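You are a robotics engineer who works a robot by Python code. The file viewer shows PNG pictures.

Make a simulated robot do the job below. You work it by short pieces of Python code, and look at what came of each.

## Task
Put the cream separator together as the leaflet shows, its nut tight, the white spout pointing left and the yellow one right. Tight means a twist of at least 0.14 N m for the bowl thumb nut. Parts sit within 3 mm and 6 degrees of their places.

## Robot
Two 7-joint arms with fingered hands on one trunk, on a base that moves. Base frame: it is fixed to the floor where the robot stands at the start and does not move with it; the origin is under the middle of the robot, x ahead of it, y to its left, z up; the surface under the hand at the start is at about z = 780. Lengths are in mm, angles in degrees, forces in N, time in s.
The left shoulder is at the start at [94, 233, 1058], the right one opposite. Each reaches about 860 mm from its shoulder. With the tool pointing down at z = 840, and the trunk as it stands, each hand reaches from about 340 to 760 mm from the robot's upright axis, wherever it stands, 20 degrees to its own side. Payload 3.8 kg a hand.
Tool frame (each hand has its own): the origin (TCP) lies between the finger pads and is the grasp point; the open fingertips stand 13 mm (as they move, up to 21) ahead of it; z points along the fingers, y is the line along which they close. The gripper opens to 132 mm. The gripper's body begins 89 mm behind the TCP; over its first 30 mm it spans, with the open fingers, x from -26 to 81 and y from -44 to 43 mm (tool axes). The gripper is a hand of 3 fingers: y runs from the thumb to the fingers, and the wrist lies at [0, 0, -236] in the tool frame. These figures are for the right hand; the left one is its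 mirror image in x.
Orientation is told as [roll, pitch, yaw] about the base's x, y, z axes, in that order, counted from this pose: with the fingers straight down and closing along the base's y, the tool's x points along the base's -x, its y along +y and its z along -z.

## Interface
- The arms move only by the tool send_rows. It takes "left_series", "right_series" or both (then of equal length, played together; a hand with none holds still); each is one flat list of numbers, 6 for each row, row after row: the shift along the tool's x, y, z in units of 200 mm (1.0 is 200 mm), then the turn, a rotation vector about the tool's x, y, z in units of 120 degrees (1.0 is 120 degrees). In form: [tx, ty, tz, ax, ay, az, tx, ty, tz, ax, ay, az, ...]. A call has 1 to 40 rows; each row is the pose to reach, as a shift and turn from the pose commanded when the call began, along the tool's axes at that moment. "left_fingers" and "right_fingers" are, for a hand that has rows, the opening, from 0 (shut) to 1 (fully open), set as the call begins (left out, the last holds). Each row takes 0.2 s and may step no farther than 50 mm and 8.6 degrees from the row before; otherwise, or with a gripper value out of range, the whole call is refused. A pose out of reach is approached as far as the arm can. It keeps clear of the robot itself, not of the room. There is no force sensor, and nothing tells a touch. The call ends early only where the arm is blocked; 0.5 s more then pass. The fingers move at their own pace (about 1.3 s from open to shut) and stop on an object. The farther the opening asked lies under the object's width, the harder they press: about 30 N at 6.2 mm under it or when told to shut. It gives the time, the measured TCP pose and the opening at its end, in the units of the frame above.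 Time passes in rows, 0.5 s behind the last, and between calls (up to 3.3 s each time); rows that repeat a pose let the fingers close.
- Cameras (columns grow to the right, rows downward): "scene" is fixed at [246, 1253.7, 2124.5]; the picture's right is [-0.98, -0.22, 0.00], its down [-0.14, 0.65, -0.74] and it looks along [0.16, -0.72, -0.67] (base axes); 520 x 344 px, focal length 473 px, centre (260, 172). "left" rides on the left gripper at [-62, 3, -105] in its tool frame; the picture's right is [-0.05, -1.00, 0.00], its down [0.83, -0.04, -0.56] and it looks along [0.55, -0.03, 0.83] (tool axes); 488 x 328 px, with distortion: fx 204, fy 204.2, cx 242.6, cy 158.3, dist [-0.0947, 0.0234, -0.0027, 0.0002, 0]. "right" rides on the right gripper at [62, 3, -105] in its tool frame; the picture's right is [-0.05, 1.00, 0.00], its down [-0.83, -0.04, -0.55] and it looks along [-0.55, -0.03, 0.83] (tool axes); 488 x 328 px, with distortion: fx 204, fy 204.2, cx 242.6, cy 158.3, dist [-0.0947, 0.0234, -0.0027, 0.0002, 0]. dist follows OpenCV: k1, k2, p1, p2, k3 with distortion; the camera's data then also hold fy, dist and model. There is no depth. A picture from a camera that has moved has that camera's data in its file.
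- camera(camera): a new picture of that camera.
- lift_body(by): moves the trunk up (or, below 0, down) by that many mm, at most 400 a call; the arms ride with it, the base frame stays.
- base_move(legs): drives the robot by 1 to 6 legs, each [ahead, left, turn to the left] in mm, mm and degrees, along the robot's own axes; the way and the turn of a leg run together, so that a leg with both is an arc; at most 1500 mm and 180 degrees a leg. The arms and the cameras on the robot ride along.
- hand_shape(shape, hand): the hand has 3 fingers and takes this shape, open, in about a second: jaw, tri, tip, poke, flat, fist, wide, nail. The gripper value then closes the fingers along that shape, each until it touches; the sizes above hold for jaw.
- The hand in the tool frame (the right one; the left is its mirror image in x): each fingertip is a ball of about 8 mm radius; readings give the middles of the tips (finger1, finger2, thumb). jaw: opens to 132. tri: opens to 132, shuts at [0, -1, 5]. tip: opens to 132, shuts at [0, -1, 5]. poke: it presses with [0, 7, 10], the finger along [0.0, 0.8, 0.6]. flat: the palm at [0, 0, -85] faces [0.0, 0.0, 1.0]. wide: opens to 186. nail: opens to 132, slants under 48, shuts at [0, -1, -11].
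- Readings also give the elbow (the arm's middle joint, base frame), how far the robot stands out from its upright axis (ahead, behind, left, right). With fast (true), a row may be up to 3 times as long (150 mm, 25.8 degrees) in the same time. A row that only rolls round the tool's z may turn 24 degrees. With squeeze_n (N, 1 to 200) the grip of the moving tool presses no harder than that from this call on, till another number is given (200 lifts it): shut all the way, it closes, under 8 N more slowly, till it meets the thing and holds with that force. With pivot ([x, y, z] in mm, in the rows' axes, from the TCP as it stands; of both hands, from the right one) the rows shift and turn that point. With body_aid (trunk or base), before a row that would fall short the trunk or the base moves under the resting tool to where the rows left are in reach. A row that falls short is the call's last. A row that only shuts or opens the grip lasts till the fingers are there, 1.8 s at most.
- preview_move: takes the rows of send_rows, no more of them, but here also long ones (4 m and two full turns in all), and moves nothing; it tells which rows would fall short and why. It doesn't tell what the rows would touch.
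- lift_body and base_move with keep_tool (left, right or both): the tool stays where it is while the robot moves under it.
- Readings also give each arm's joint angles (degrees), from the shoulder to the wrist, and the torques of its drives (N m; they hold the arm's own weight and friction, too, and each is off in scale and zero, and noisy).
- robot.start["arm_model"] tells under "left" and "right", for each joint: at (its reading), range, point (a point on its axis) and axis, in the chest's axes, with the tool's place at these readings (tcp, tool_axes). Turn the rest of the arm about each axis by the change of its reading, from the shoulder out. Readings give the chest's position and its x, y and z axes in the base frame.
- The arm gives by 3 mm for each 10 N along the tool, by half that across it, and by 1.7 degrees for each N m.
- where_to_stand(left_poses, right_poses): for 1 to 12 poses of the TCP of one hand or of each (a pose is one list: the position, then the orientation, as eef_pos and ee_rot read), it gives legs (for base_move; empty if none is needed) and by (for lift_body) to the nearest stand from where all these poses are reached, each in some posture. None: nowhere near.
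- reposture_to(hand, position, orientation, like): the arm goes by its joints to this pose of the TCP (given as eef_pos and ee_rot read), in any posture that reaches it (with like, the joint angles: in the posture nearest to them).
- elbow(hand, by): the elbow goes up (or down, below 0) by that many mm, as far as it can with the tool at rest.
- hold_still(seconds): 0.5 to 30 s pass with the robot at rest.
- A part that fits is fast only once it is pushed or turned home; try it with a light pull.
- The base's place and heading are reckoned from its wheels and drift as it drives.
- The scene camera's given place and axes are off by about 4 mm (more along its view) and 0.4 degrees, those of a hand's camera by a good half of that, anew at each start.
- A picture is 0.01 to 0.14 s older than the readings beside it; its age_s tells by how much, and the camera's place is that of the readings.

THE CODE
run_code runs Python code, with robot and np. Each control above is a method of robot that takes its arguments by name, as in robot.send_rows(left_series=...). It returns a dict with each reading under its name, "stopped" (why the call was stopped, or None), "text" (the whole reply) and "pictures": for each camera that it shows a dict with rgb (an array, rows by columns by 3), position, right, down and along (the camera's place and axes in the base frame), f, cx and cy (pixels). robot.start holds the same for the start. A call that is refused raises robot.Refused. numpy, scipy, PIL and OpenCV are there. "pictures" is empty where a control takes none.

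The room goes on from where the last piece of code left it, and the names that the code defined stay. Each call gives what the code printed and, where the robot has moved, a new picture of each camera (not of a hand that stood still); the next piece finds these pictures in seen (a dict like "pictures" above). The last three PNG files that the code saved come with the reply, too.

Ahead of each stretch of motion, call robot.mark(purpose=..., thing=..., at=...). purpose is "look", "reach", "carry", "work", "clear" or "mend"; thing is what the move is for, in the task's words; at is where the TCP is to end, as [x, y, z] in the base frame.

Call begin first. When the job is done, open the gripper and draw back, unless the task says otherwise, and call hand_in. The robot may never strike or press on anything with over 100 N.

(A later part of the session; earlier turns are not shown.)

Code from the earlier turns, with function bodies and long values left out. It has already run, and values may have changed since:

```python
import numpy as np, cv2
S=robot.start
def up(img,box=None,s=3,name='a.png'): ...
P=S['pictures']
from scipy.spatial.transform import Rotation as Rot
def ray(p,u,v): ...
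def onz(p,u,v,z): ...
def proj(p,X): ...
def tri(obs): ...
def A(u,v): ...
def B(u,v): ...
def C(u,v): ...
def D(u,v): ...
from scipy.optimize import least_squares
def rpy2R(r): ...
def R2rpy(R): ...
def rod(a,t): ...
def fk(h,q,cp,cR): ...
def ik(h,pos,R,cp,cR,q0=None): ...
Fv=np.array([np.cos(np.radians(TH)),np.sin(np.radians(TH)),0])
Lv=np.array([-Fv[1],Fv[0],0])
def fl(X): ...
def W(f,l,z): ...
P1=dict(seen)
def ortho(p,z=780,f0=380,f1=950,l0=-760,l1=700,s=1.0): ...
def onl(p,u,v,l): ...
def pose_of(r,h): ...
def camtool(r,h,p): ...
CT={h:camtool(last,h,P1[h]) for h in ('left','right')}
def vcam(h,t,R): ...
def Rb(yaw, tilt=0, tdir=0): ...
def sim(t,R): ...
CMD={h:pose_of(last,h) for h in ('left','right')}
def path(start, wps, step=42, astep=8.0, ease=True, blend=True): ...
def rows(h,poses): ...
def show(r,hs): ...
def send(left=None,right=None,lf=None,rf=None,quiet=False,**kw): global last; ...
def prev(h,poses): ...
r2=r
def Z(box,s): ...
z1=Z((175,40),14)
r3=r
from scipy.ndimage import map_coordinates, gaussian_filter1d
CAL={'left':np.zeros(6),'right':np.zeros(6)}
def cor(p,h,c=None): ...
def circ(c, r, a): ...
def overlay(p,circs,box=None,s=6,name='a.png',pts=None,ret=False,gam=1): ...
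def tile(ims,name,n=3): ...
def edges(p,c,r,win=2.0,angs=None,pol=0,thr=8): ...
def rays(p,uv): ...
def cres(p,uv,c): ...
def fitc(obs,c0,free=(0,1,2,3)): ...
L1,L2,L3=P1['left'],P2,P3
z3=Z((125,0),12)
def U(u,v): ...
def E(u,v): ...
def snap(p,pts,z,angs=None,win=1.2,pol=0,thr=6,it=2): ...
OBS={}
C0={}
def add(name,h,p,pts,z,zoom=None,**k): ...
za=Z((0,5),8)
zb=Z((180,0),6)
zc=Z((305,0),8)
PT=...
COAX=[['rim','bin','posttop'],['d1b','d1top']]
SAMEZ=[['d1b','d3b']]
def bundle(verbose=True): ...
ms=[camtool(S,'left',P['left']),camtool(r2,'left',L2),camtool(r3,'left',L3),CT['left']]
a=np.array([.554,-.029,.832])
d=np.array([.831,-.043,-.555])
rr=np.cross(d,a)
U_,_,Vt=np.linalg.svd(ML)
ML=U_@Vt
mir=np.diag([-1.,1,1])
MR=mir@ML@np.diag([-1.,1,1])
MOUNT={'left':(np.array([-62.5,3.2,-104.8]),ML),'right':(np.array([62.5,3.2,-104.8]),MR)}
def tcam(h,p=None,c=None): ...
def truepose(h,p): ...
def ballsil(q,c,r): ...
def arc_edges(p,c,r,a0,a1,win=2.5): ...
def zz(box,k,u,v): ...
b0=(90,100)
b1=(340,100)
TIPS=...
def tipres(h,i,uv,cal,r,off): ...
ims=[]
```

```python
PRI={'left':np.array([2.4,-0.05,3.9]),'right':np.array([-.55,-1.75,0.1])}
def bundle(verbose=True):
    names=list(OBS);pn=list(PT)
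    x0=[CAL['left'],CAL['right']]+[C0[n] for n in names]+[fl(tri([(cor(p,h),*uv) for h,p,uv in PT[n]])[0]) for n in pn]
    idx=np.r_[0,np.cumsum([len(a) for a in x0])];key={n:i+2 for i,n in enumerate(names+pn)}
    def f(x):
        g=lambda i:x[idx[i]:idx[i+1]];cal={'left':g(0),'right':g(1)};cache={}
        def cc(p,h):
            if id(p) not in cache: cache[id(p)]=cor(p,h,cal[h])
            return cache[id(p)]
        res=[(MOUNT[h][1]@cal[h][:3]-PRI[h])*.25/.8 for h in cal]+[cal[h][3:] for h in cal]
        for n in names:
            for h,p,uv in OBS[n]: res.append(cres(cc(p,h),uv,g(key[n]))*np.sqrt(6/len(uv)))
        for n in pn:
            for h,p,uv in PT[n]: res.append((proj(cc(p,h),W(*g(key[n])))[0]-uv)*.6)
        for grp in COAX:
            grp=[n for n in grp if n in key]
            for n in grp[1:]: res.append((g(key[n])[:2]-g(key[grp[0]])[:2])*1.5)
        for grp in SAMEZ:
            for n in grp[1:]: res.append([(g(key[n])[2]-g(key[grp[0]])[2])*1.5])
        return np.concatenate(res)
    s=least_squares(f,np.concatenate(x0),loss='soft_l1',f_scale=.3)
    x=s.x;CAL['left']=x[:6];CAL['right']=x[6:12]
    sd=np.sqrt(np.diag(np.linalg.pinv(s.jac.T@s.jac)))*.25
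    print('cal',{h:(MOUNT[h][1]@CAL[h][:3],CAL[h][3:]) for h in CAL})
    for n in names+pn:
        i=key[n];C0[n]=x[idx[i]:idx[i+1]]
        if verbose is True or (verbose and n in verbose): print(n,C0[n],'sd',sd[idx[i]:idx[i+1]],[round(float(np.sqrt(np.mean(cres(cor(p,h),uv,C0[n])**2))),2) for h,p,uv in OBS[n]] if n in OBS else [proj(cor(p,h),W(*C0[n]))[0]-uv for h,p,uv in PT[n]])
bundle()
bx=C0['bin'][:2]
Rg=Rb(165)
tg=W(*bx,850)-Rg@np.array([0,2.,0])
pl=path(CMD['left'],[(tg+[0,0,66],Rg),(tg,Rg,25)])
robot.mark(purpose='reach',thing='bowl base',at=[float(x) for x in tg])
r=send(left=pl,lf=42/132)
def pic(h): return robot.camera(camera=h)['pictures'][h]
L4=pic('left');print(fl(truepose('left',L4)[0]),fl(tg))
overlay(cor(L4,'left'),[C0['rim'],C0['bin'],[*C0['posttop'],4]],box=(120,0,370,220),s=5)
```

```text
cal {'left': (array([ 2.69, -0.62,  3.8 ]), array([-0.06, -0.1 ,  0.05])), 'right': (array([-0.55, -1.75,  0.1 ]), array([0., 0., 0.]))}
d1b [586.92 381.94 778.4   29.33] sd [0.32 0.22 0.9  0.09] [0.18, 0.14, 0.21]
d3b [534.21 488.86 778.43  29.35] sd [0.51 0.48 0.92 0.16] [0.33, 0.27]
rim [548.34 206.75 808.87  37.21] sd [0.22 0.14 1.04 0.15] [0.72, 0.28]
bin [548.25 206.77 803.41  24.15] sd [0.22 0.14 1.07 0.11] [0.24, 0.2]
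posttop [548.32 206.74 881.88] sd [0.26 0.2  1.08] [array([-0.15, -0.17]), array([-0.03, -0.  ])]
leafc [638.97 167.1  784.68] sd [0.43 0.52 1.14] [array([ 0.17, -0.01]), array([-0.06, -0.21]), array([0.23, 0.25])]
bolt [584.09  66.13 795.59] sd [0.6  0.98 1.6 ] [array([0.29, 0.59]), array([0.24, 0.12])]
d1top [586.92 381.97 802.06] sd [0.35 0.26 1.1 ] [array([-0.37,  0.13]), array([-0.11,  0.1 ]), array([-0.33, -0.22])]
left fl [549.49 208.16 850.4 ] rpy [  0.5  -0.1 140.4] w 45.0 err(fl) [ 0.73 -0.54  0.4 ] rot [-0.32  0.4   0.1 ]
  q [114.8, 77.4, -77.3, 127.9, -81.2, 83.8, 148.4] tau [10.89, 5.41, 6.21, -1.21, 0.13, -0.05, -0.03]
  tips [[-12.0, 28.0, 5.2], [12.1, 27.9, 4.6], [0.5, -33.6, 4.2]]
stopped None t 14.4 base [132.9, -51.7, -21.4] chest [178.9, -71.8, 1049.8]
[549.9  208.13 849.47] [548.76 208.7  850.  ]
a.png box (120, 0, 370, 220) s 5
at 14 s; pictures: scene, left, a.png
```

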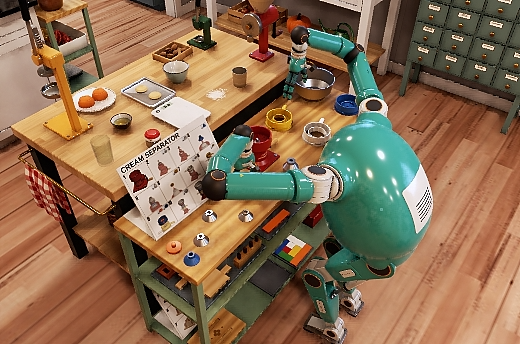

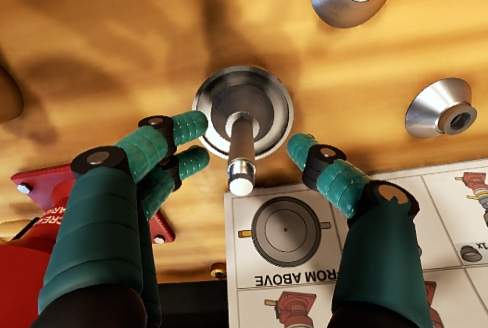

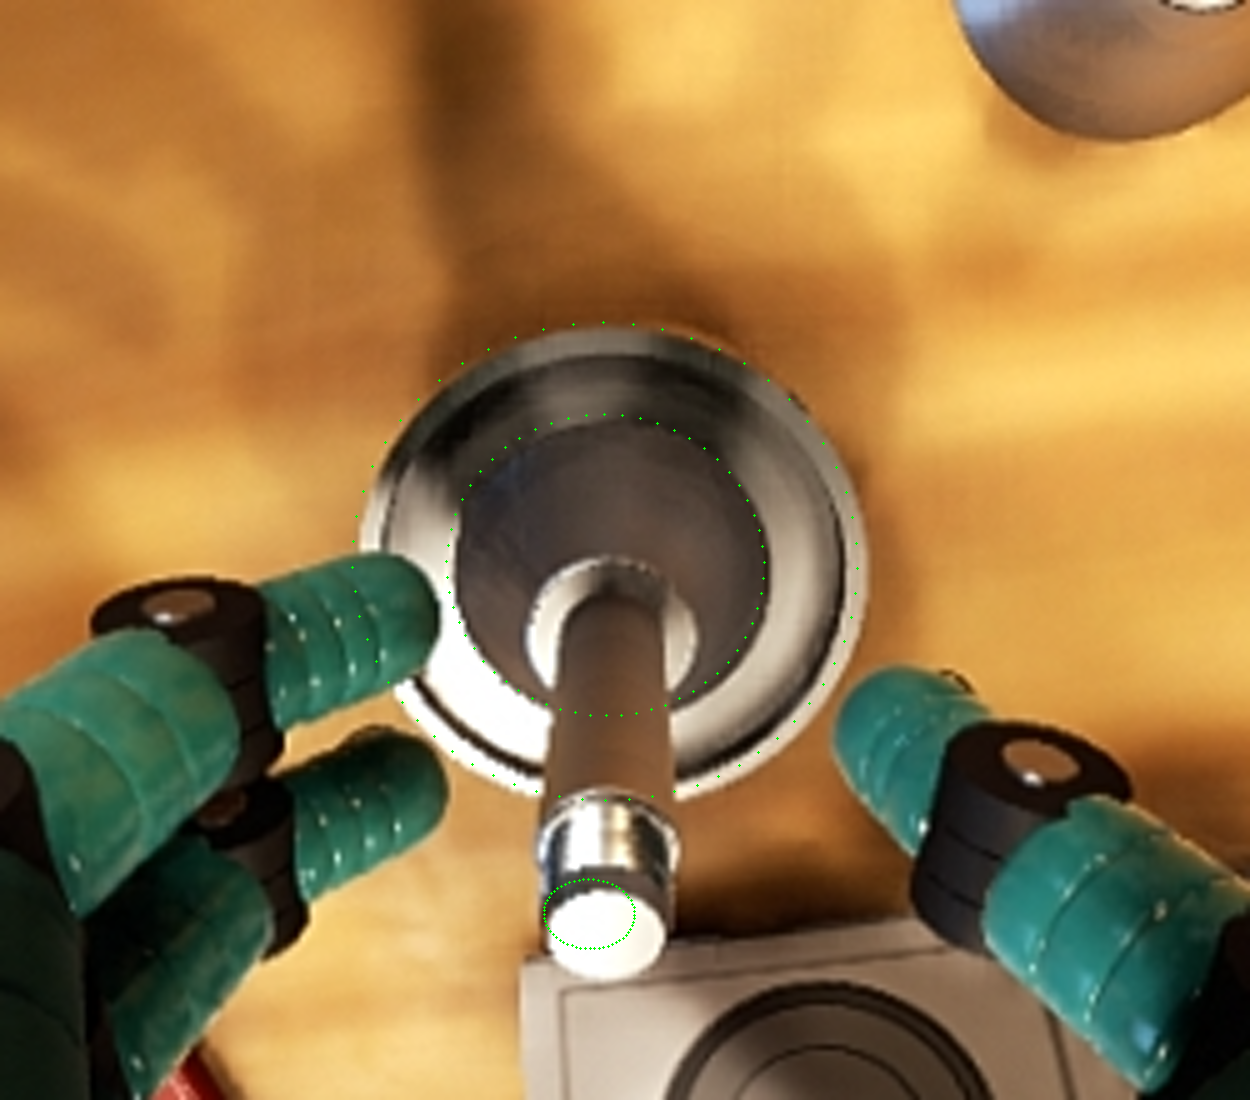

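```python
z4=Z((120,0),5);VIS=[]
add('rim','left',L4,[(610,328),(868,570),(760,765),(362,530),(470,768)],809,z4)
add('bin','left',L4,[(610,420),(455,570),(770,575),(690,700)],803.4,z4)
add('d1b','left',L4,[(405,122),(425,137),(445,77),(420,88)],778.4)
PT['posttop'].append(('left',L4,z4(605,934)))
PT['leafc'].append(('left',L4,z4(522,962)))
tile(VIS,'a.png',3)
bundle()
for i in range(3):
    q=robot.camera(camera='left');print(q['pictures']['left']['position'],q['pictures']['left']['along']*1000,q.get('left_eef_pos'))
print(L4['position'],L4['along']*1000,seen['left']['position'], r['pictures'].keys())
```

```text
rim [549.7  207.66 809.    37.64] 0.12 45
bin [549.76 207.64 803.4   24.34] 0.12 41
d1b [586.83 383.17 778.4   28.97] 0.52 37
cal {'left': (array([3.71, 0.39, 6.43]), array([ 0.09, -0.11,  0.28])), 'right': (array([-0.55, -1.75,  0.1 ]), array([0., 0., 0.]))}
d1b [587.93 381.44 776.65  29.17] sd [0.37 0.19 1.03 0.07] [0.2, 0.21, 0.34, 0.77]
d3b [535.95 488.1  776.74  29.22] sd [0.55 0.47 1.04 0.16] [0.36, 0.34]
rim [548.84 206.88 808.84  36.8 ] sd [0.23 0.14 1.09 0.1 ] [0.7, 0.29, 0.23]
bin [548.8  206.88 803.58  23.83] sd [0.23 0.13 1.14 0.08] [0.3, 0.38, 0.19]
posttop [548.81 206.91 881.91] sd [0.27 0.18 0.98] [array([-0.12, -0.06]), array([-0.08,  0.75]), array([-0.11, -0.23])]
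leafc [639.26 166.79 781.92] sd [0.47 0.52 1.23] [array([ 0.54, -0.21]), array([-0.24, -0.34]), array([ 0.47, -0.02]), array([0.22, 0.16])]
bolt [583.89  66.94 794.18] sd [0.56 0.93 1.62] [array([0.26, 0.51]), array([0.22, 0.11])]
d1top [587.96 381.43 800.21] sd [0.39 0.23 1.2 ] [array([-0.31, -0.04]), array([-0.16,  0.02]), array([ 0.06, -0.44])]
[536.9  -2.7 954.3] [ 441.1 -335.7 -832.3] None
[536.9  -2.7 954.3] [ 441.1 -335.7 -832.3] None
[536.9  -2.7 954.3] [ 441.1 -335.7 -832.3] None
[536.9  -2.7 954.3] [ 441.1 -335.7 -832.3] [536.9  -2.7 954.3] dict_keys([])
at 14 s; pictures: none, as the robot has not moved
```

```python
robot.mark(purpose='reach',thing='bowl base',at=[float(x) for x in tg])
r=send(left=[CMD['left']],lf=0,squeeze_n=20)
L5=pic('left')
overlay(cor(L5,'left'),[C0['rim'],C0['bin'],[*C0['posttop'],5]],box=(120,0,370,220),s=4)
up(L1['rgb'],(325,0,475,95),8,'b.png')
up(P1['right']['rgb'],(345,55,475,165),8,'c.png')
```

```text
left fl [549.72 208.38 850.2 ] rpy [  0.5   0.  140.5] w 4.5 err(fl) [ 0.96 -0.32  0.2 ] rot [-0.39  0.32  0.2 ]
  q [114.8, 77.4, -77.3, 127.9, -81.2, 83.8, 148.4] tau [11.21, 4.59, 6.38, -1.11, 0.13, 0.0, -0.03]
  tips [[-12.3, 9.8, 5.2], [11.5, 2.8, 3.0], [-0.5, -10.6, 3.3]]
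stopped None t 16.3 base [132.9, -51.8, -21.4] chest [179.0, -71.8, 1049.8]
a.png box (120, 0, 370, 220) s 4
at 16 s; pictures: scene, left, a.png, b.png, c.png
```

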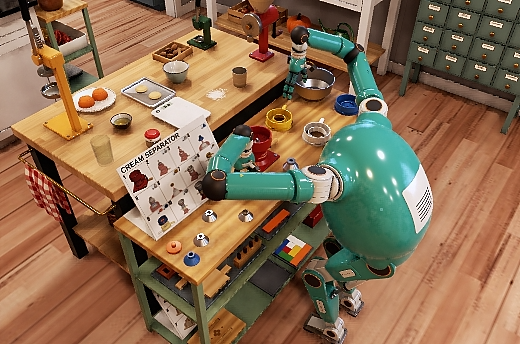

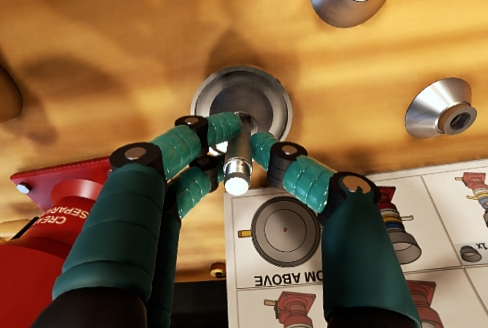

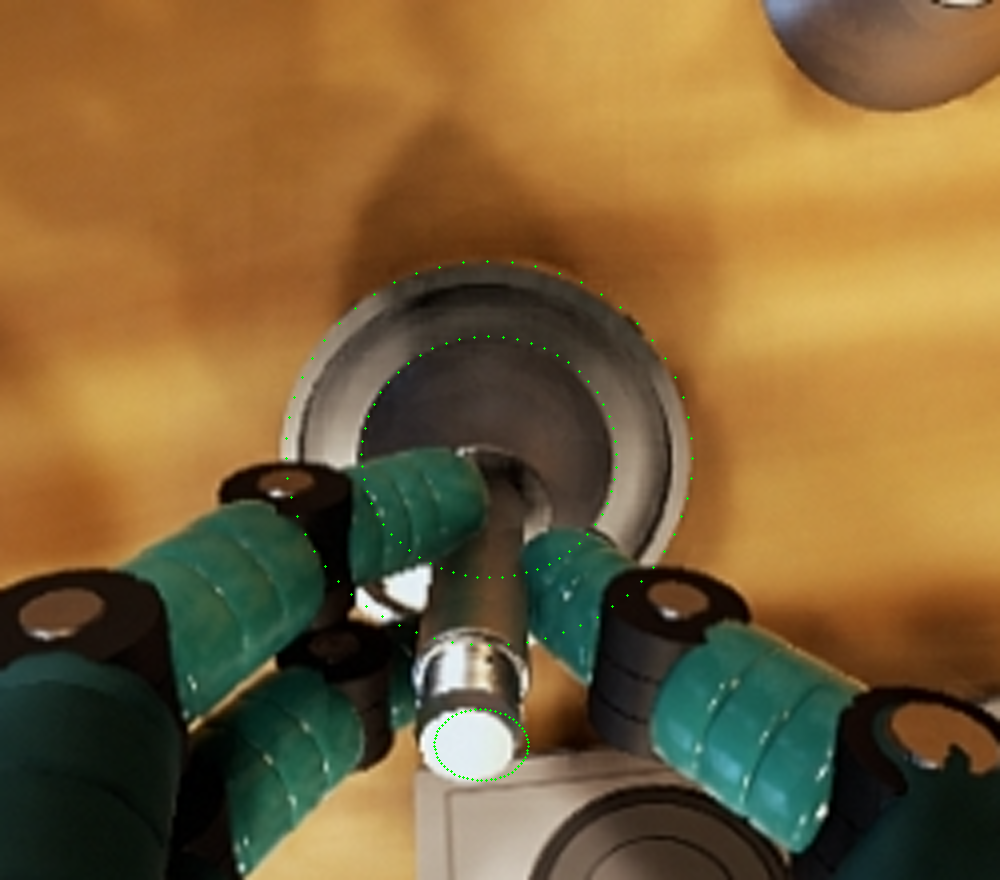

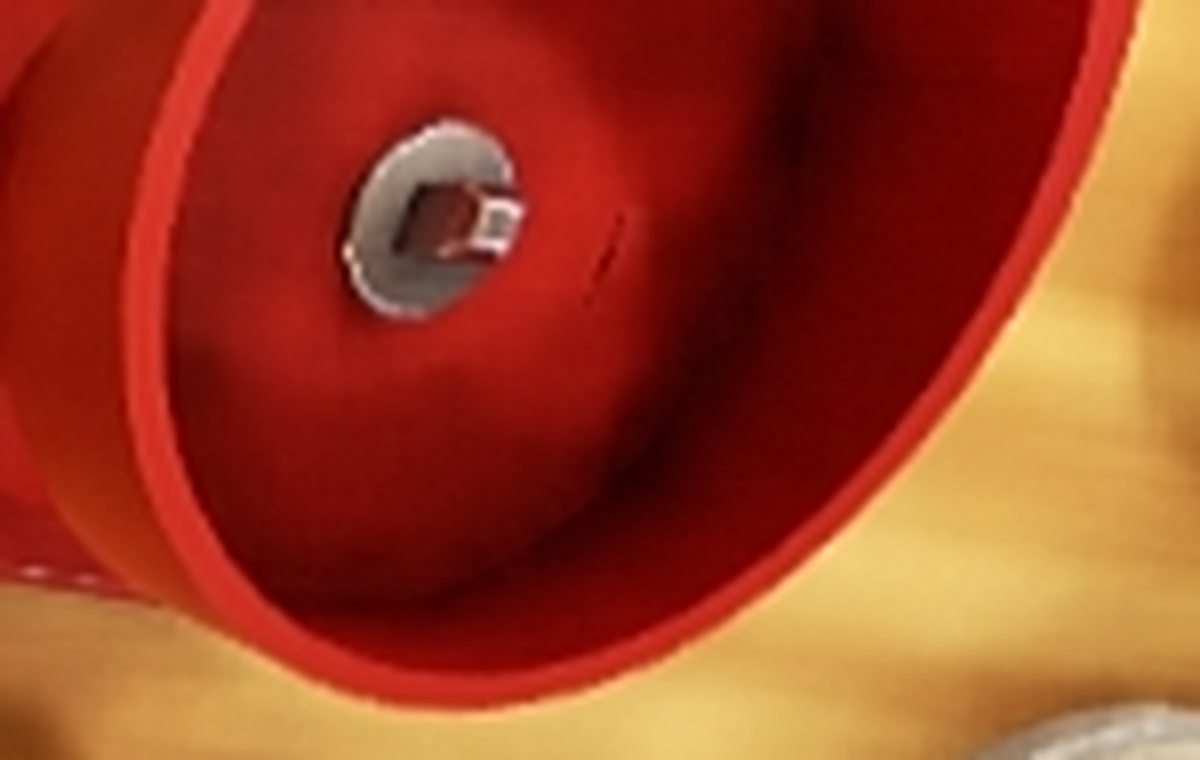

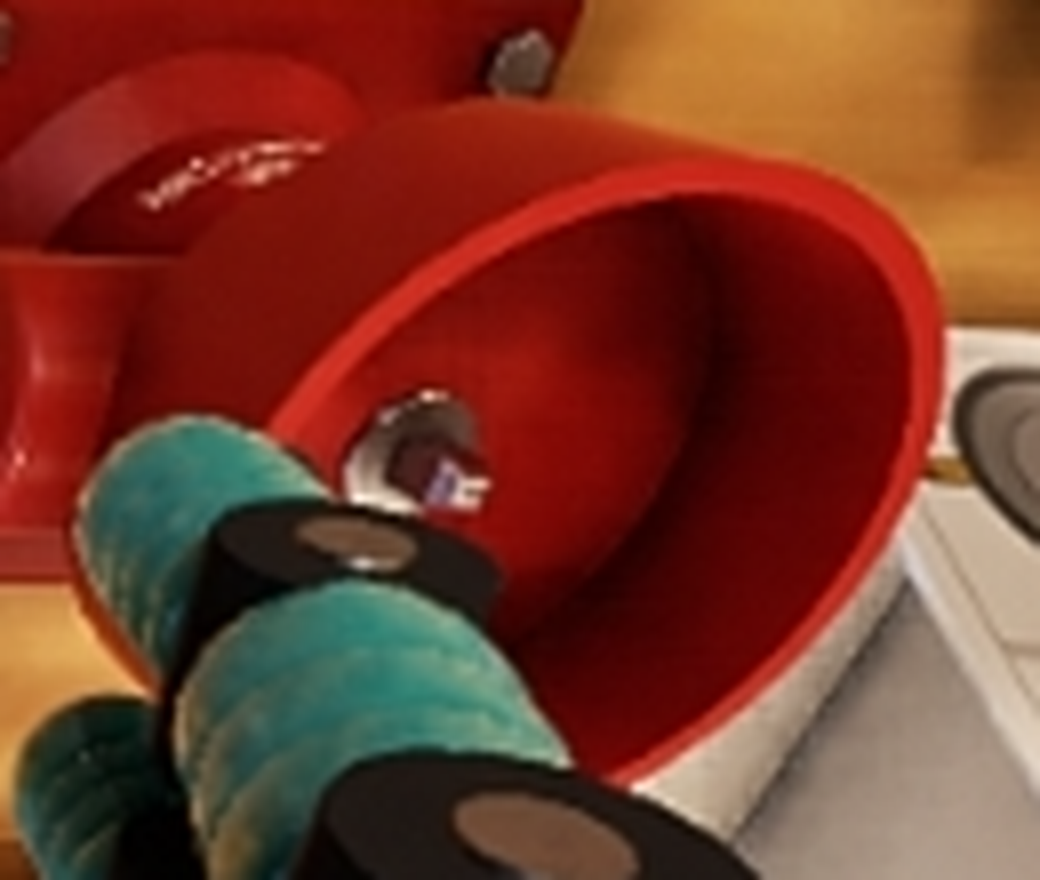

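```python
VN={}
def view(p,h):  # corrected camera incl. per-view noise estimate
    return cor(p,h,CAL[h]+VN.get(id(p),np.zeros(6)))
def bundle(verbose=True):
    names=list(OBS);pn=list(PT)
    vs={}
    for n in names:
        for h,p,uv in OBS[n]: vs[id(p)]=h
    for n in pn:
        for h,p,uv in PT[n]: vs[id(p)]=h
    vs=list(vs)
    x0=[CAL['left'],CAL['right']]+[C0[n] for n in names]+[fl(tri([(cor(p,h),*uv) for h,p,uv in PT[n]])[0]) for n in pn]+[VN.get(v,np.zeros(6)) for v in vs]
    idx=np.r_[0,np.cumsum([len(a) for a in x0])];key={n:i+2 for i,n in enumerate(names+pn+vs)}
    XY={(n,k):np.c_[rays(dict(p,right=[1,0,0],down=[0,1,0],along=[0,0,1]),uv)] for n in names for k,(h,p,uv) in enumerate(OBS[n])}
    def f(x):
        g=lambda i:x[idx[i]:idx[i+1]];cal={'left':g(0),'right':g(1)};cache={}
        def cc(p,h):
            if id(p) not in cache: cache[id(p)]=cor(p,h,cal[h]+g(key[id(p)]))
            return cache[id(p)]
        res=[(MOUNT[h][1]@cal[h][:3]-PRI[h])*.25/.6 for h in cal]+[cal[h][3:] for h in cal]
        res+=[g(key[v])*.25/np.array([.4,.4,.4,.1,.1,.1]) for v in vs]
        for n in names:
            c=g(key[n]);cw=W(*c[:3])
            for k,(h,p,uv) in enumerate(OBS[n]):
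                q=cc(p,h);d=XY[n,k]@np.array([q['right'],q['down'],q['along']]);t=(c[2]-q['position'][2])/d[:,2]
                X=q['position']+d*t[:,None]
                res.append((np.linalg.norm((X-cw)[:,:2],axis=1)-c[3])*204/np.abs(t)*np.sqrt(6/len(uv)))
        for n in pn:
            for h,p,uv in PT[n]: res.append((proj(cc(p,h),W(*g(key[n])))[0]-uv)*.6)
        for grp in COAX:
            grp=[n for n in grp if n in key]
            for n in grp[1:]: res.append((g(key[n])[:2]-g(key[grp[0]])[:2])*1.5)
        for grp in SAMEZ:
            grp=[n for n in grp if n in key]
            for n in grp[1:]: res.append([(g(key[n])[2]-g(key[grp[0]])[2])*1.5])
        return np.concatenate(res)
    s=least_squares(f,np.concatenate(x0),loss='soft_l1',f_scale=.5,max_nfev=25)
    x=s.x;CAL['left']=x[:6];CAL['right']=x[6:12]
    for v in vs: VN[v]=x[idx[key[v]]:idx[key[v]+1]]
    sd=np.sqrt(np.diag(np.linalg.pinv(s.jac.T@s.jac)))*.25
    print('cal',{h:(MOUNT[h][1]@CAL[h][:3],CAL[h][3:]) for h in CAL},'view rms',np.sqrt(np.mean([VN[v]**2 for v in vs],0)))
    for n in names+pn:
        i=key[n];C0[n]=x[idx[i]:idx[i+1]]
        if verbose is True or (verbose and n in verbose): print(n,C0[n],'sd',sd[idx[i]:idx[i+1]],[round(float(np.sqrt(np.mean(cres(view(p,h),uv,C0[n])**2))),2) for h,p,uv in OBS[n]] if n in OBS else [round(float(np.linalg.norm(proj(view(p,h),W(*C0[n]))[0]-uv)),2) for h,p,uv in PT[n]])
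CAL['left']=np.r_[MOUNT['left'][1].T@[2.7,-.3,3.9],0,0,0];CAL['right']=np.r_[MOUNT['right'][1].T@PRI['right'],0,0,0]
R1=P1['right'];zl=Z((325,0),8);zr=Z((345,55),8);VIS=[]
add('redo','left',L1,[(205,5),(122,330),(450,713),(900,480),(1138,10),(230,600)],925,zl)
add('redi','left',L1,[(248,5),(165,330),(450,675),(880,440),(1092,10),(260,585)],925,zl)
add('redo','right',R1,[(300,385),(700,157),(945,340),(830,635),(640,785),(500,225)],925,zr)
add('redi','right',R1,[(335,400),(700,193),(910,350),(800,625),(620,770),(500,262)],925,zr)
add('collar','left',L1,[(345,240),(450,120),(410,318),(512,165),(470,290)],880,zl)
PT['sptop']=[('left',L1,zl(498,222)),('right',R1,zr(474,490))]
OBS['d1b']=OBS['d1b'][:3]
COAX.append(['redo','redi','collar','sptop']);SAMEZ.append(['redo','redi'])
tile([cv2.resize(v,None,fx=.7,fy=.7,interpolation=cv2.INTER_AREA) for v in VIS],'a.png',3)
bundle()
```

```text
redo [638.68   8.84 925.    58.6 ] 0.11 34
redi [638.79   8.79 925.    53.75] 0.11 36
redo [635.19   1.66 925.    58.96] 0.1 36
redi [635.03   1.89 925.    53.82] 0.12 37
collar [639.26   3.69 880.    12.33] 0.18 51
cal {'left': (array([2.88, 0.66, 4.04]), array([-0.06,  0.04,  0.08])), 'right': (array([-0.65, -1.78,  0.12]), array([-0.09, -0.1 ,  0.03]))} view rms [0.13 0.26 0.15 0.04 0.06 0.02]
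d1b [586.3  380.97 780.34  29.1 ] sd [0.64 0.61 1.13 0.13] [0.16, 0.13, 0.21]
d3b [533.84 487.18 780.34  29.15] sd [0.85 0.99 1.14 0.17] [0.33, 0.3]
rim [548.21 207.1  811.16  36.84] sd [0.39 0.35 0.98 0.15] [0.67, 0.23, 0.16]
bin [548.14 207.12 805.94  23.83] sd [0.4  0.36 1.01 0.11] [0.22, 0.18, 0.16]
redo [638.05   5.92 920.02  60.05] sd [0.72 0.47 0.99 0.18] [0.14, 0.13]
redi [638.08   5.91 920.06  55.  ] sd [0.72 0.47 0.98 0.17] [0.14, 0.14]
collar [637.96   5.91 882.72  12.16] sd [0.72 0.49 1.16 0.12] [0.21]
posttop [548.17 207.12 883.89] sd [0.41 0.35 0.81] [0.18, 0.23, 0.13]
leafc [638.21 167.62 785.54] sd [0.65 0.58 1.27] [0.22, 0.32, 0.29, 0.55]
bolt [584.19  67.69 797.11] sd [0.7  0.93 1.5 ] [0.05, 0.02]
d1top [586.3  380.99 803.89] sd [0.65 0.61 1.19] [0.29, 0.14, 0.3]
sptop [638.04   5.96 898.83] sd [0.73 0.49 1.18] [0.28, 0.51]
at 16 s; pictures: a.png
```

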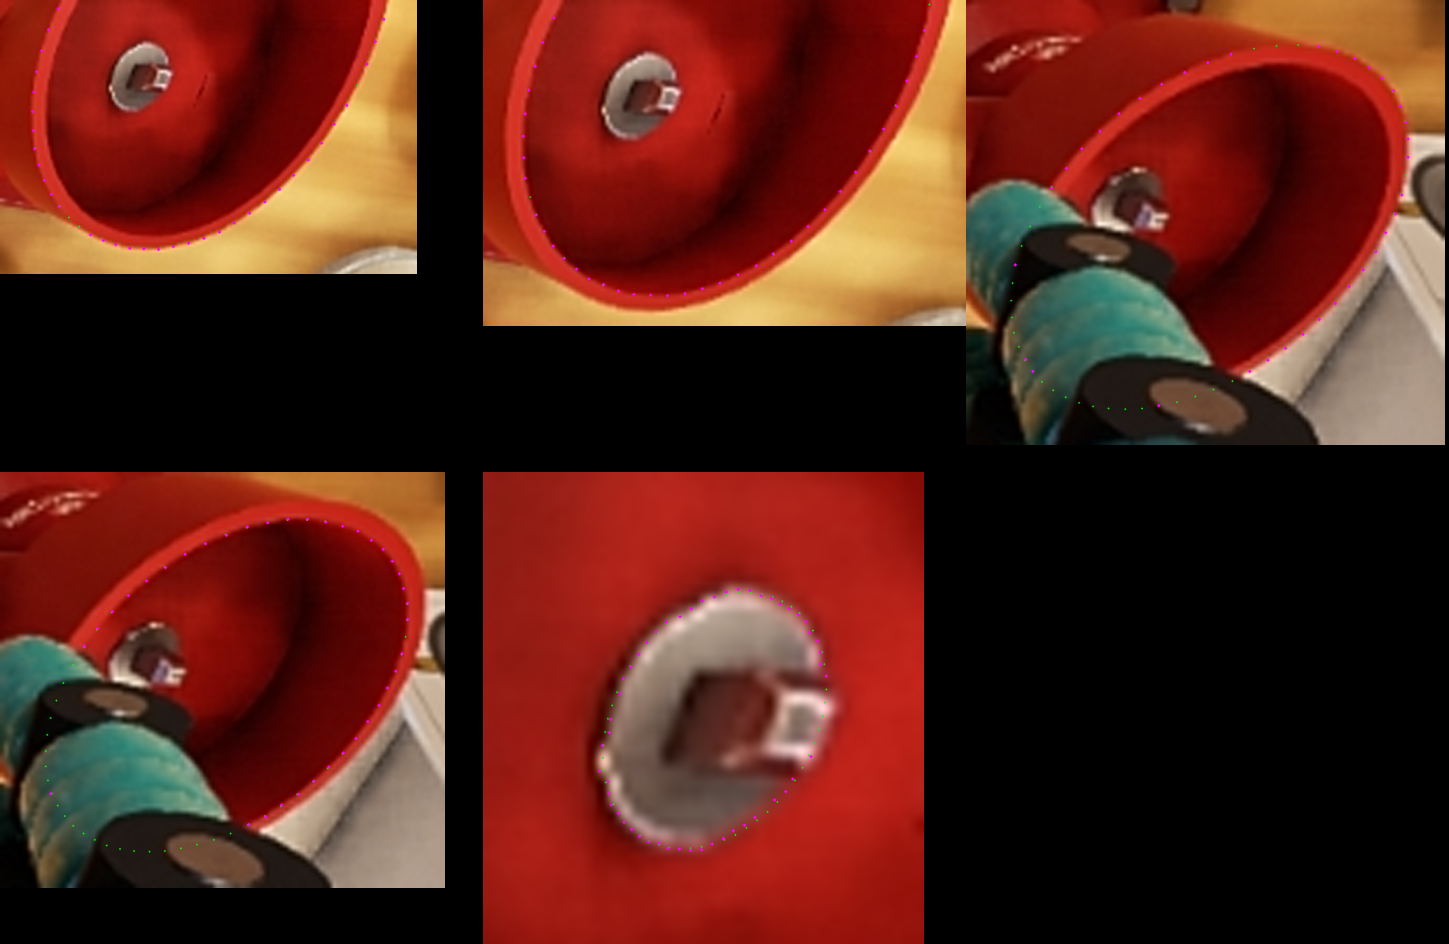

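```python
AX=C0['redo'][:2].copy()
p0=CMD['left'][0];off=Rg@np.array([-1.,2.,0])
above=W(*AX,980)-off
d=above-p0;d[2]=0
pl=path(CMD['left'],[(p0+[0,0,40],Rg,25),(p0+d*.15+[0,0,125],Rg),(p0+d*.45+[0,0,168],Rg),(p0+d*.93+[0,0,165],Rg),(above,Rg,22)],step=36)
print(len(pl),prev('left',pl))
robot.mark(purpose='carry',thing='bowl base',at=[float(x) for x in W(*AX,953)])
r=send(left=pl)
L6=pic('left');R6=pic('right')
overlay(cor(L6,'left'),[C0['redo'],C0['redi']],box=(120,0,370,220),s=5)
overlay(cor(R6,'right'),[C0['redo'],C0['redi']],box=(345,40,488,200),s=6,name='b.png')
```

```text
12 every row is in reach
left fingertips at the last pose, as now bent (base frame): [[568.0, -261.0, 976.0], [591.0, -271.0, 978.0], [590.0, -253.0, 978.0]]
left fl [640.    7.3 982.4] rpy [  0.5  -0.1 140.4] w 1.2 err(fl) [ 0.47 -0.29  2.4 ] rot [-0.32  0.4   0.1 ]
  q [135.3, 39.0, -75.6, 83.9, -71.0, 96.9, 148.5] tau [16.58, 6.92, 7.19, -1.65, 0.1, -0.09, 0.0]
  tips [[-11.4, 10.1, 6.3], [11.8, 0.3, 2.0], [0.1, -6.5, 3.1]]
stopped None t 19.1 base [132.9, -51.8, -21.4] chest [179.0, -71.9, 1049.8]
a.png box (120, 0, 370, 220) s 5
b.png box (345, 40, 488, 200) s 6
at 19 s; pictures: scene, left, a.png, b.png
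```

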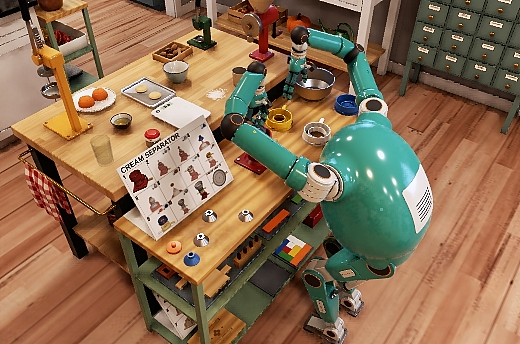

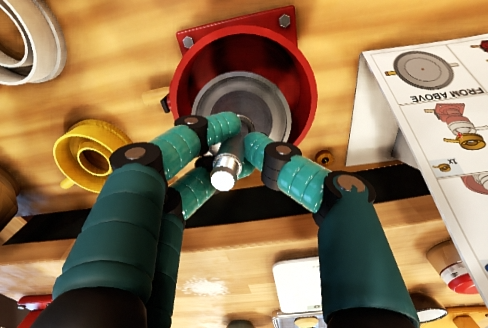

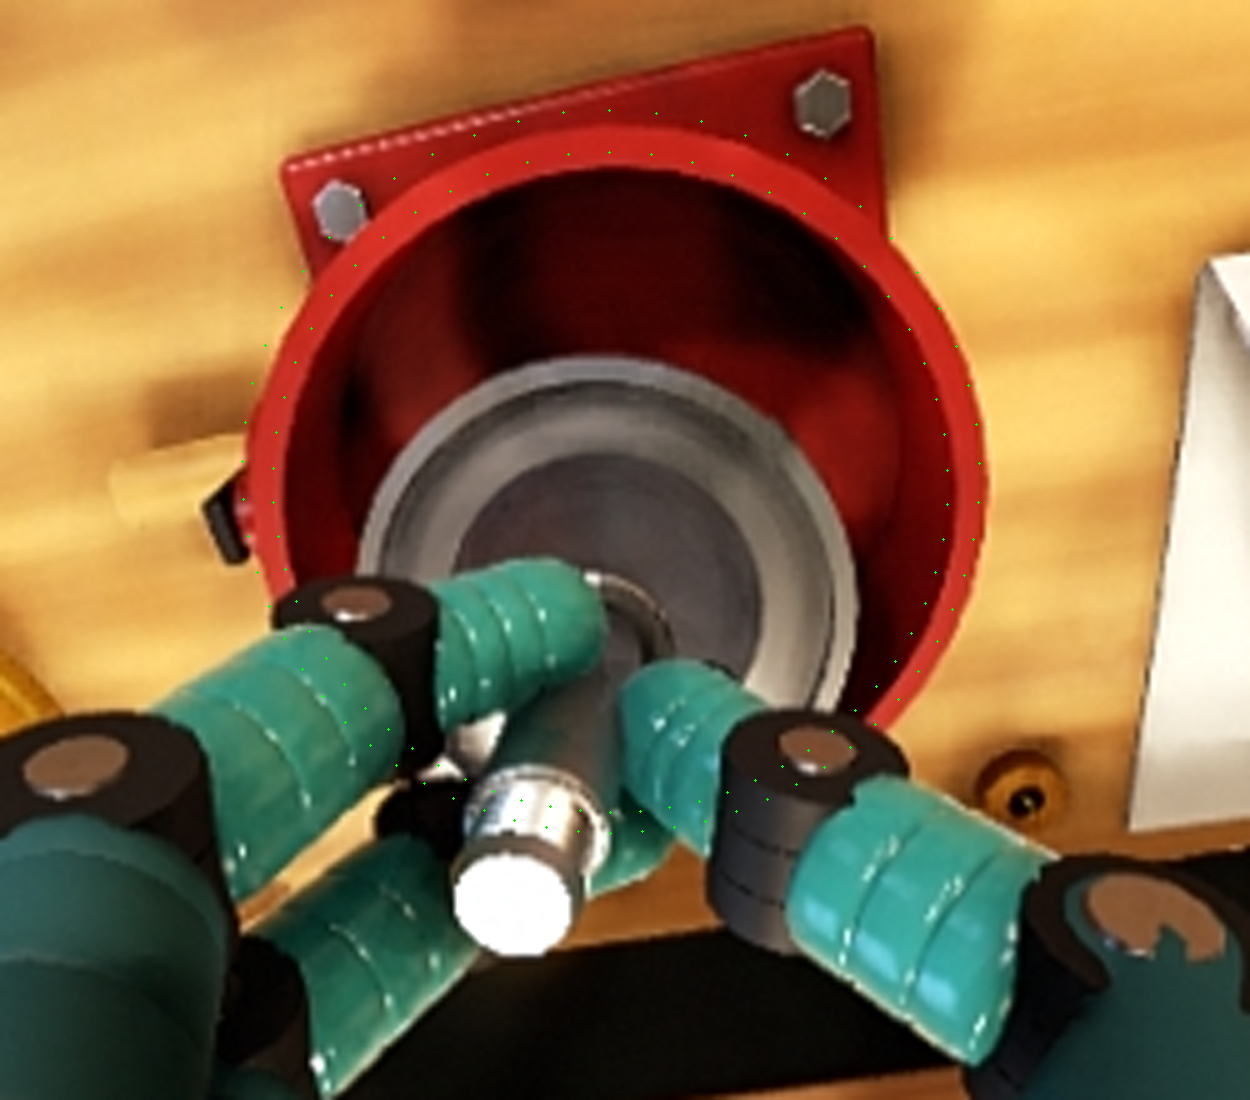

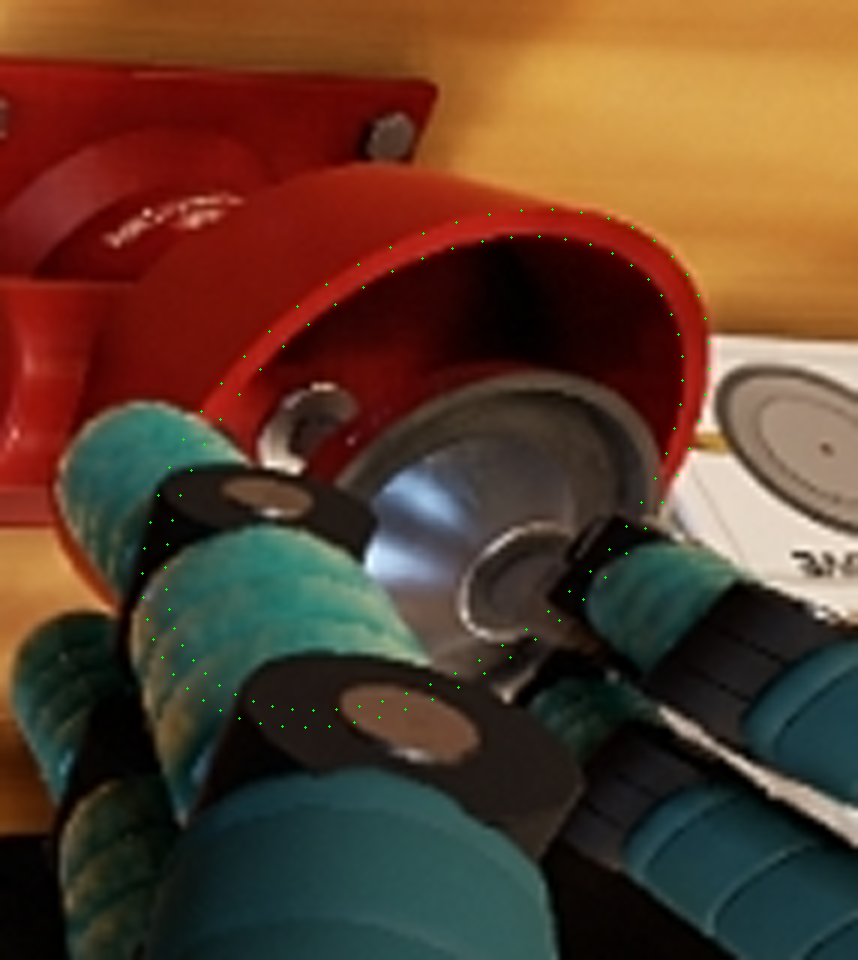

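```python
L7=pic('left')
print(L6['position'],L7['position'],L6['age_s'],L7['age_s'],L6['along']*1000,L7['along']*1000, fl(truepose('left',L7)[0]))
print(np.abs(L7['rgb'].astype(int)-L6['rgb']).mean())
VIS=[]
for p in (L6,L7):
    q=cor(p,'left')
    for pts in ([(620,125),(990,490),(250,500),(880,725),(400,210),(850,200)],[(620,167),(957,490),(287,500),(870,700),(420,240),(830,232)]):
        uv,c,e=snap(q,[z4(*a) for a in pts],920);print(c,e,len(uv),fitc([(q,uv)],c))
overlay(cor(L7,'left'),[C0['redo'],C0['redi']],box=(120,0,370,220),s=5)
```

```text
[ 535.4 -223.4 1085.8] [ 535.4 -223.4 1085.8] 0.024 0.024 [ 443.1 -334.4 -831.8] [ 443.1 -334.4 -831.8] [640.92   7.25 981.03]
14.94766468412635
[640.54   6.89 920.    60.37] 0.1604723897547447 37 (array([ 22445.57,  -4647.64, -59748.49,  22690.11]), 0.12245576819536033)
[640.11   7.31 920.    54.86] 0.256893018301354 39 (array([ 1395.38,  -151.42, -1189.7 ,   772.43]), 0.1656967156905423)
[640.49   6.92 920.    60.33] 0.1385439066528468 34 (array([ 587.92,   18.18, 1066.33,    5.75]), 0.10931487335241719)
[640.07   7.32 920.    54.84] 0.2737715384472119 37 (array([835.13, -33.86, 376.19, 240.14]), 0.1362588227939118)
a.png box (120, 0, 370, 220) s 5
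at 19 s; pictures: a.png
```

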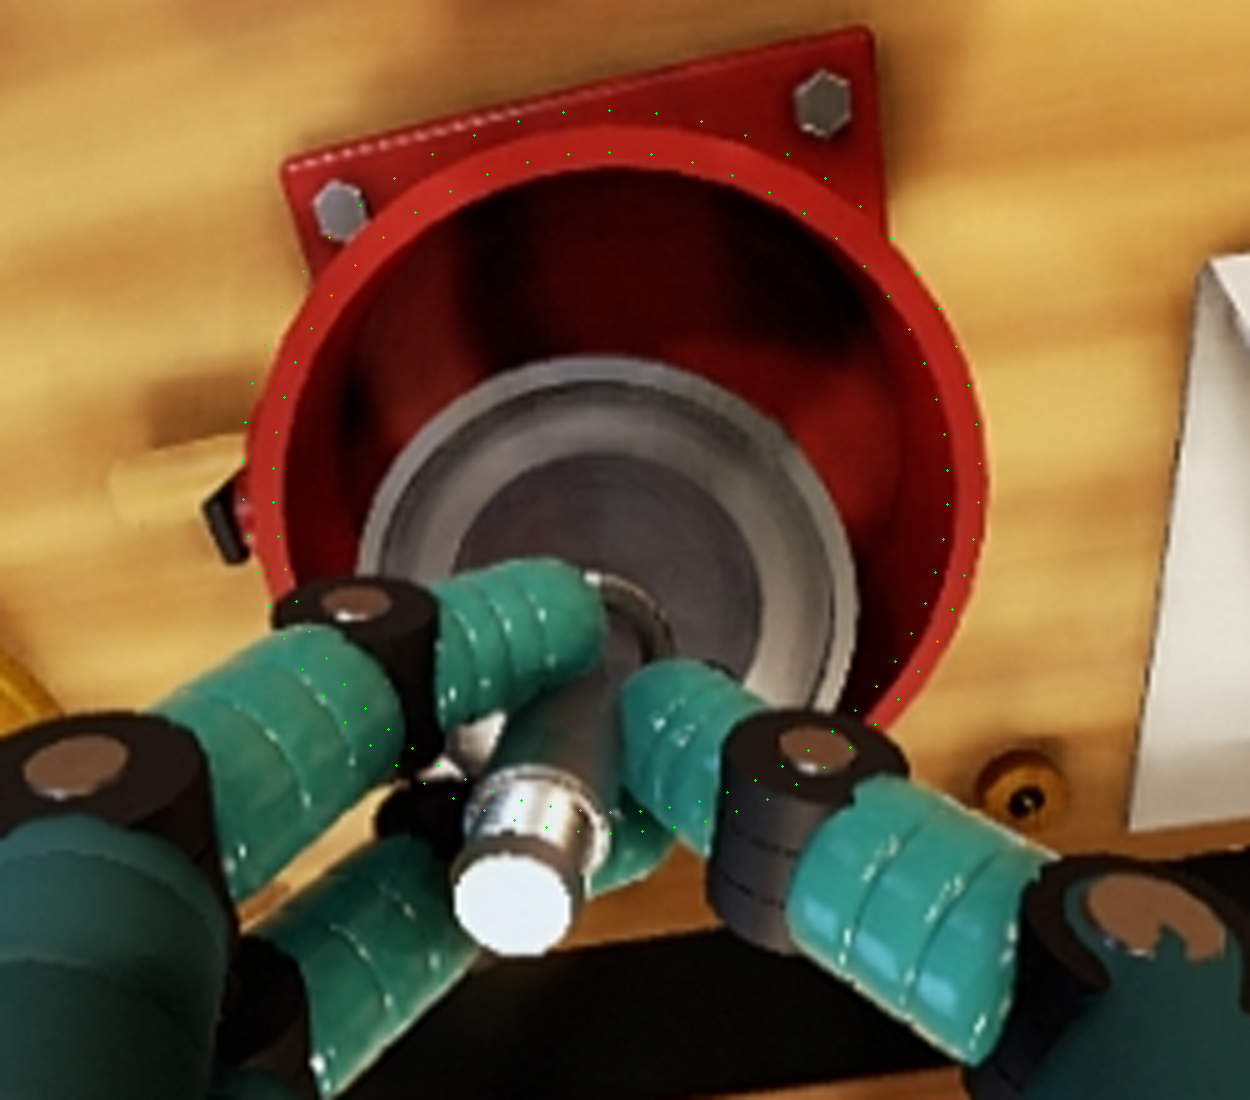

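```python
Bm=np.c_[Fv,Lv,[0,0,1.]]
def ppose(x):  # x = f,l,z of part origin, tilt toward f, tilt toward l (deg)
    return W(*x[:3]),Bm@Rot.from_rotvec(np.radians([-x[4],x[3],0])).as_matrix()
def pcam(q,x):  # camera expressed so that the part stands upright at bench origin
    t,R=ppose(x);T=Bm@R.T;o=dict(q);o['position']=T@(np.array(q['position'])-t)
    for k in ('right','down','along'): o[k]=T@np.array(q[k])
    return o
def fitpart(obs,x0,prior=None):
    # obs: (cam,uv,h,r)
    def f(x):
        res=[cres(pcam(q,x),uv,[0,0,h,r])*np.sqrt(6/len(uv)) for q,uv,h,r in obs]
        if prior is not None: res.append((x-np.array(x0))*.25/np.array(prior))
        return np.concatenate(res)
    s=least_squares(f,np.array(x0,float),loss='soft_l1',f_scale=.3,x_scale=1.0,diff_step=None)
    sd=np.sqrt(np.diag(np.linalg.pinv(s.jac.T@s.jac)))*.2
    print('part',s.x,'sd',sd,'rms',[round(float(np.sqrt(np.mean(cres(pcam(q,s.x),uv,[0,0,h,r])**2))),2) for q,uv,h,r in obs]);return s.x
def imgfit(p,pts,win=1.2,pol=0,thr=6,arcs=None):
    # snap to an ellipse through hand-picked points, image space only
    e=cv2.fitEllipse(np.array(pts,np.float32)*100);(cx,cy),(a,b),an=e;cx/=100;cy/=100;a/=200;b/=200;an=np.radians(an)
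    Rm=np.array([[np.cos(an),-np.sin(an)],[np.sin(an),np.cos(an)]]);img=p['rgb'].astype(float);t=np.arange(-win-1,win+1.01,.1);out=[]
    for th in np.radians(np.arange(0,360,6.)):
        u=np.array([cx,cy])+Rm@[a*np.cos(th),b*np.sin(th)];n=Rm@[np.cos(th)/a,np.sin(th)/b];n/=np.linalg.norm(n)
        ang=np.degrees(np.arctan2(u[1]-cy,u[0]-cx))%360
        if arcs and not any((ang-a0)%360<=(a1-a0)%360 for a0,a1 in arcs): continue
        xy=u+t[:,None]*n
        v=np.array([map_coordinates(img[...,k],[xy[:,1],xy[:,0]],order=1) for k in range(3)])
        g=gaussian_filter1d(v,5,axis=1,order=1,mode='nearest')*10
        m=(np.linalg.norm(g,axis=0) if pol==0 else pol*g.sum(0))[10:-10];i=m.argmax()
        if 0<i<len(m)-1 and m[i]>thr: out.append(xy[i+10])
    return np.array(out)
q4=view(L4,'left')
uvt=imgfit(L4,[z4(*a) for a in [(548,935),(605,888),(666,935),(607,981),(565,968),(648,902)]])
ct,e=fitc([(q4,uvt)],[*C0['bin'][:2],883.9,5],(0,1,3));print('top',ct,e)
uvs=imgfit(L4,[z4(*a) for a in [(526,635),(550,580),(610,556),(672,582),(698,638),(680,692)]],arcs=[(150,30)])
cs,e=fitc([(q4,uvs)],[*C0['bin'][:2],820,11],(2,3));print('shoulder',cs,e)
q7=cor(L7,'left')
e_rim=imgfit(L7,[z4(*a) for a in [(360,560),(430,420),(600,355),(760,412),(858,600),(842,700)]],arcs=[(190,15)])
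e_bin=imgfit(L7,[z4(*a) for a in [(455,570),(500,487),(600,453),(710,490),(763,600),(752,660)]],arcs=[(200,15)])
e_top=imgfit(L7,[z4(*a) for a in [(455,900),(510,853),(572,905),(520,955),(472,937),(555,868)]])
BB=[(31.2,36.85),(25.95,23.85),(103.9,ct[3])]
xb=fitpart([(q7,e_rim,*BB[0]),(q7,e_bin,*BB[1]),(q7,e_top,*BB[2])],[640,7,911,0,0])
t,R=ppose(xb);tp,Rp=truepose('left',L7);print('tool',Rp.T@(t-tp),Rp.T@R[:,2])
overlay(pcam(q7,xb),[[0,0,*b] for b in BB]+[[0,0,cs[2]-780,cs[3]]],box=(170,50,320,210),s=6,pts=np.vstack([e_rim,e_bin,e_top]))
overlay(pcam(view(R1,'right'),xb)|{'rgb':R6['rgb']},[[0,0,*b] for b in BB]+[[0,0,cs[2]-780,cs[3]]],box=(345,40,488,200),s=6,name='b.png')
```

```text
top [548.6  207.13 883.9    5.08] 0.13429321002259512
shoulder [548.14 207.12 825.12  11.27] 0.23026415719319362
part [646.42   5.79 913.14  -6.52  -3.6 ] sd [0.08 0.09 0.3  0.14 0.09] rms [0.19, 0.14, 0.23]
tool [ 5.65 -0.41 67.89] [-0.09  0.1  -0.99]
a.png box (170, 50, 320, 210) s 6
b.png box (345, 40, 488, 200) s 6
at 19 s; pictures: a.png, b.png
```

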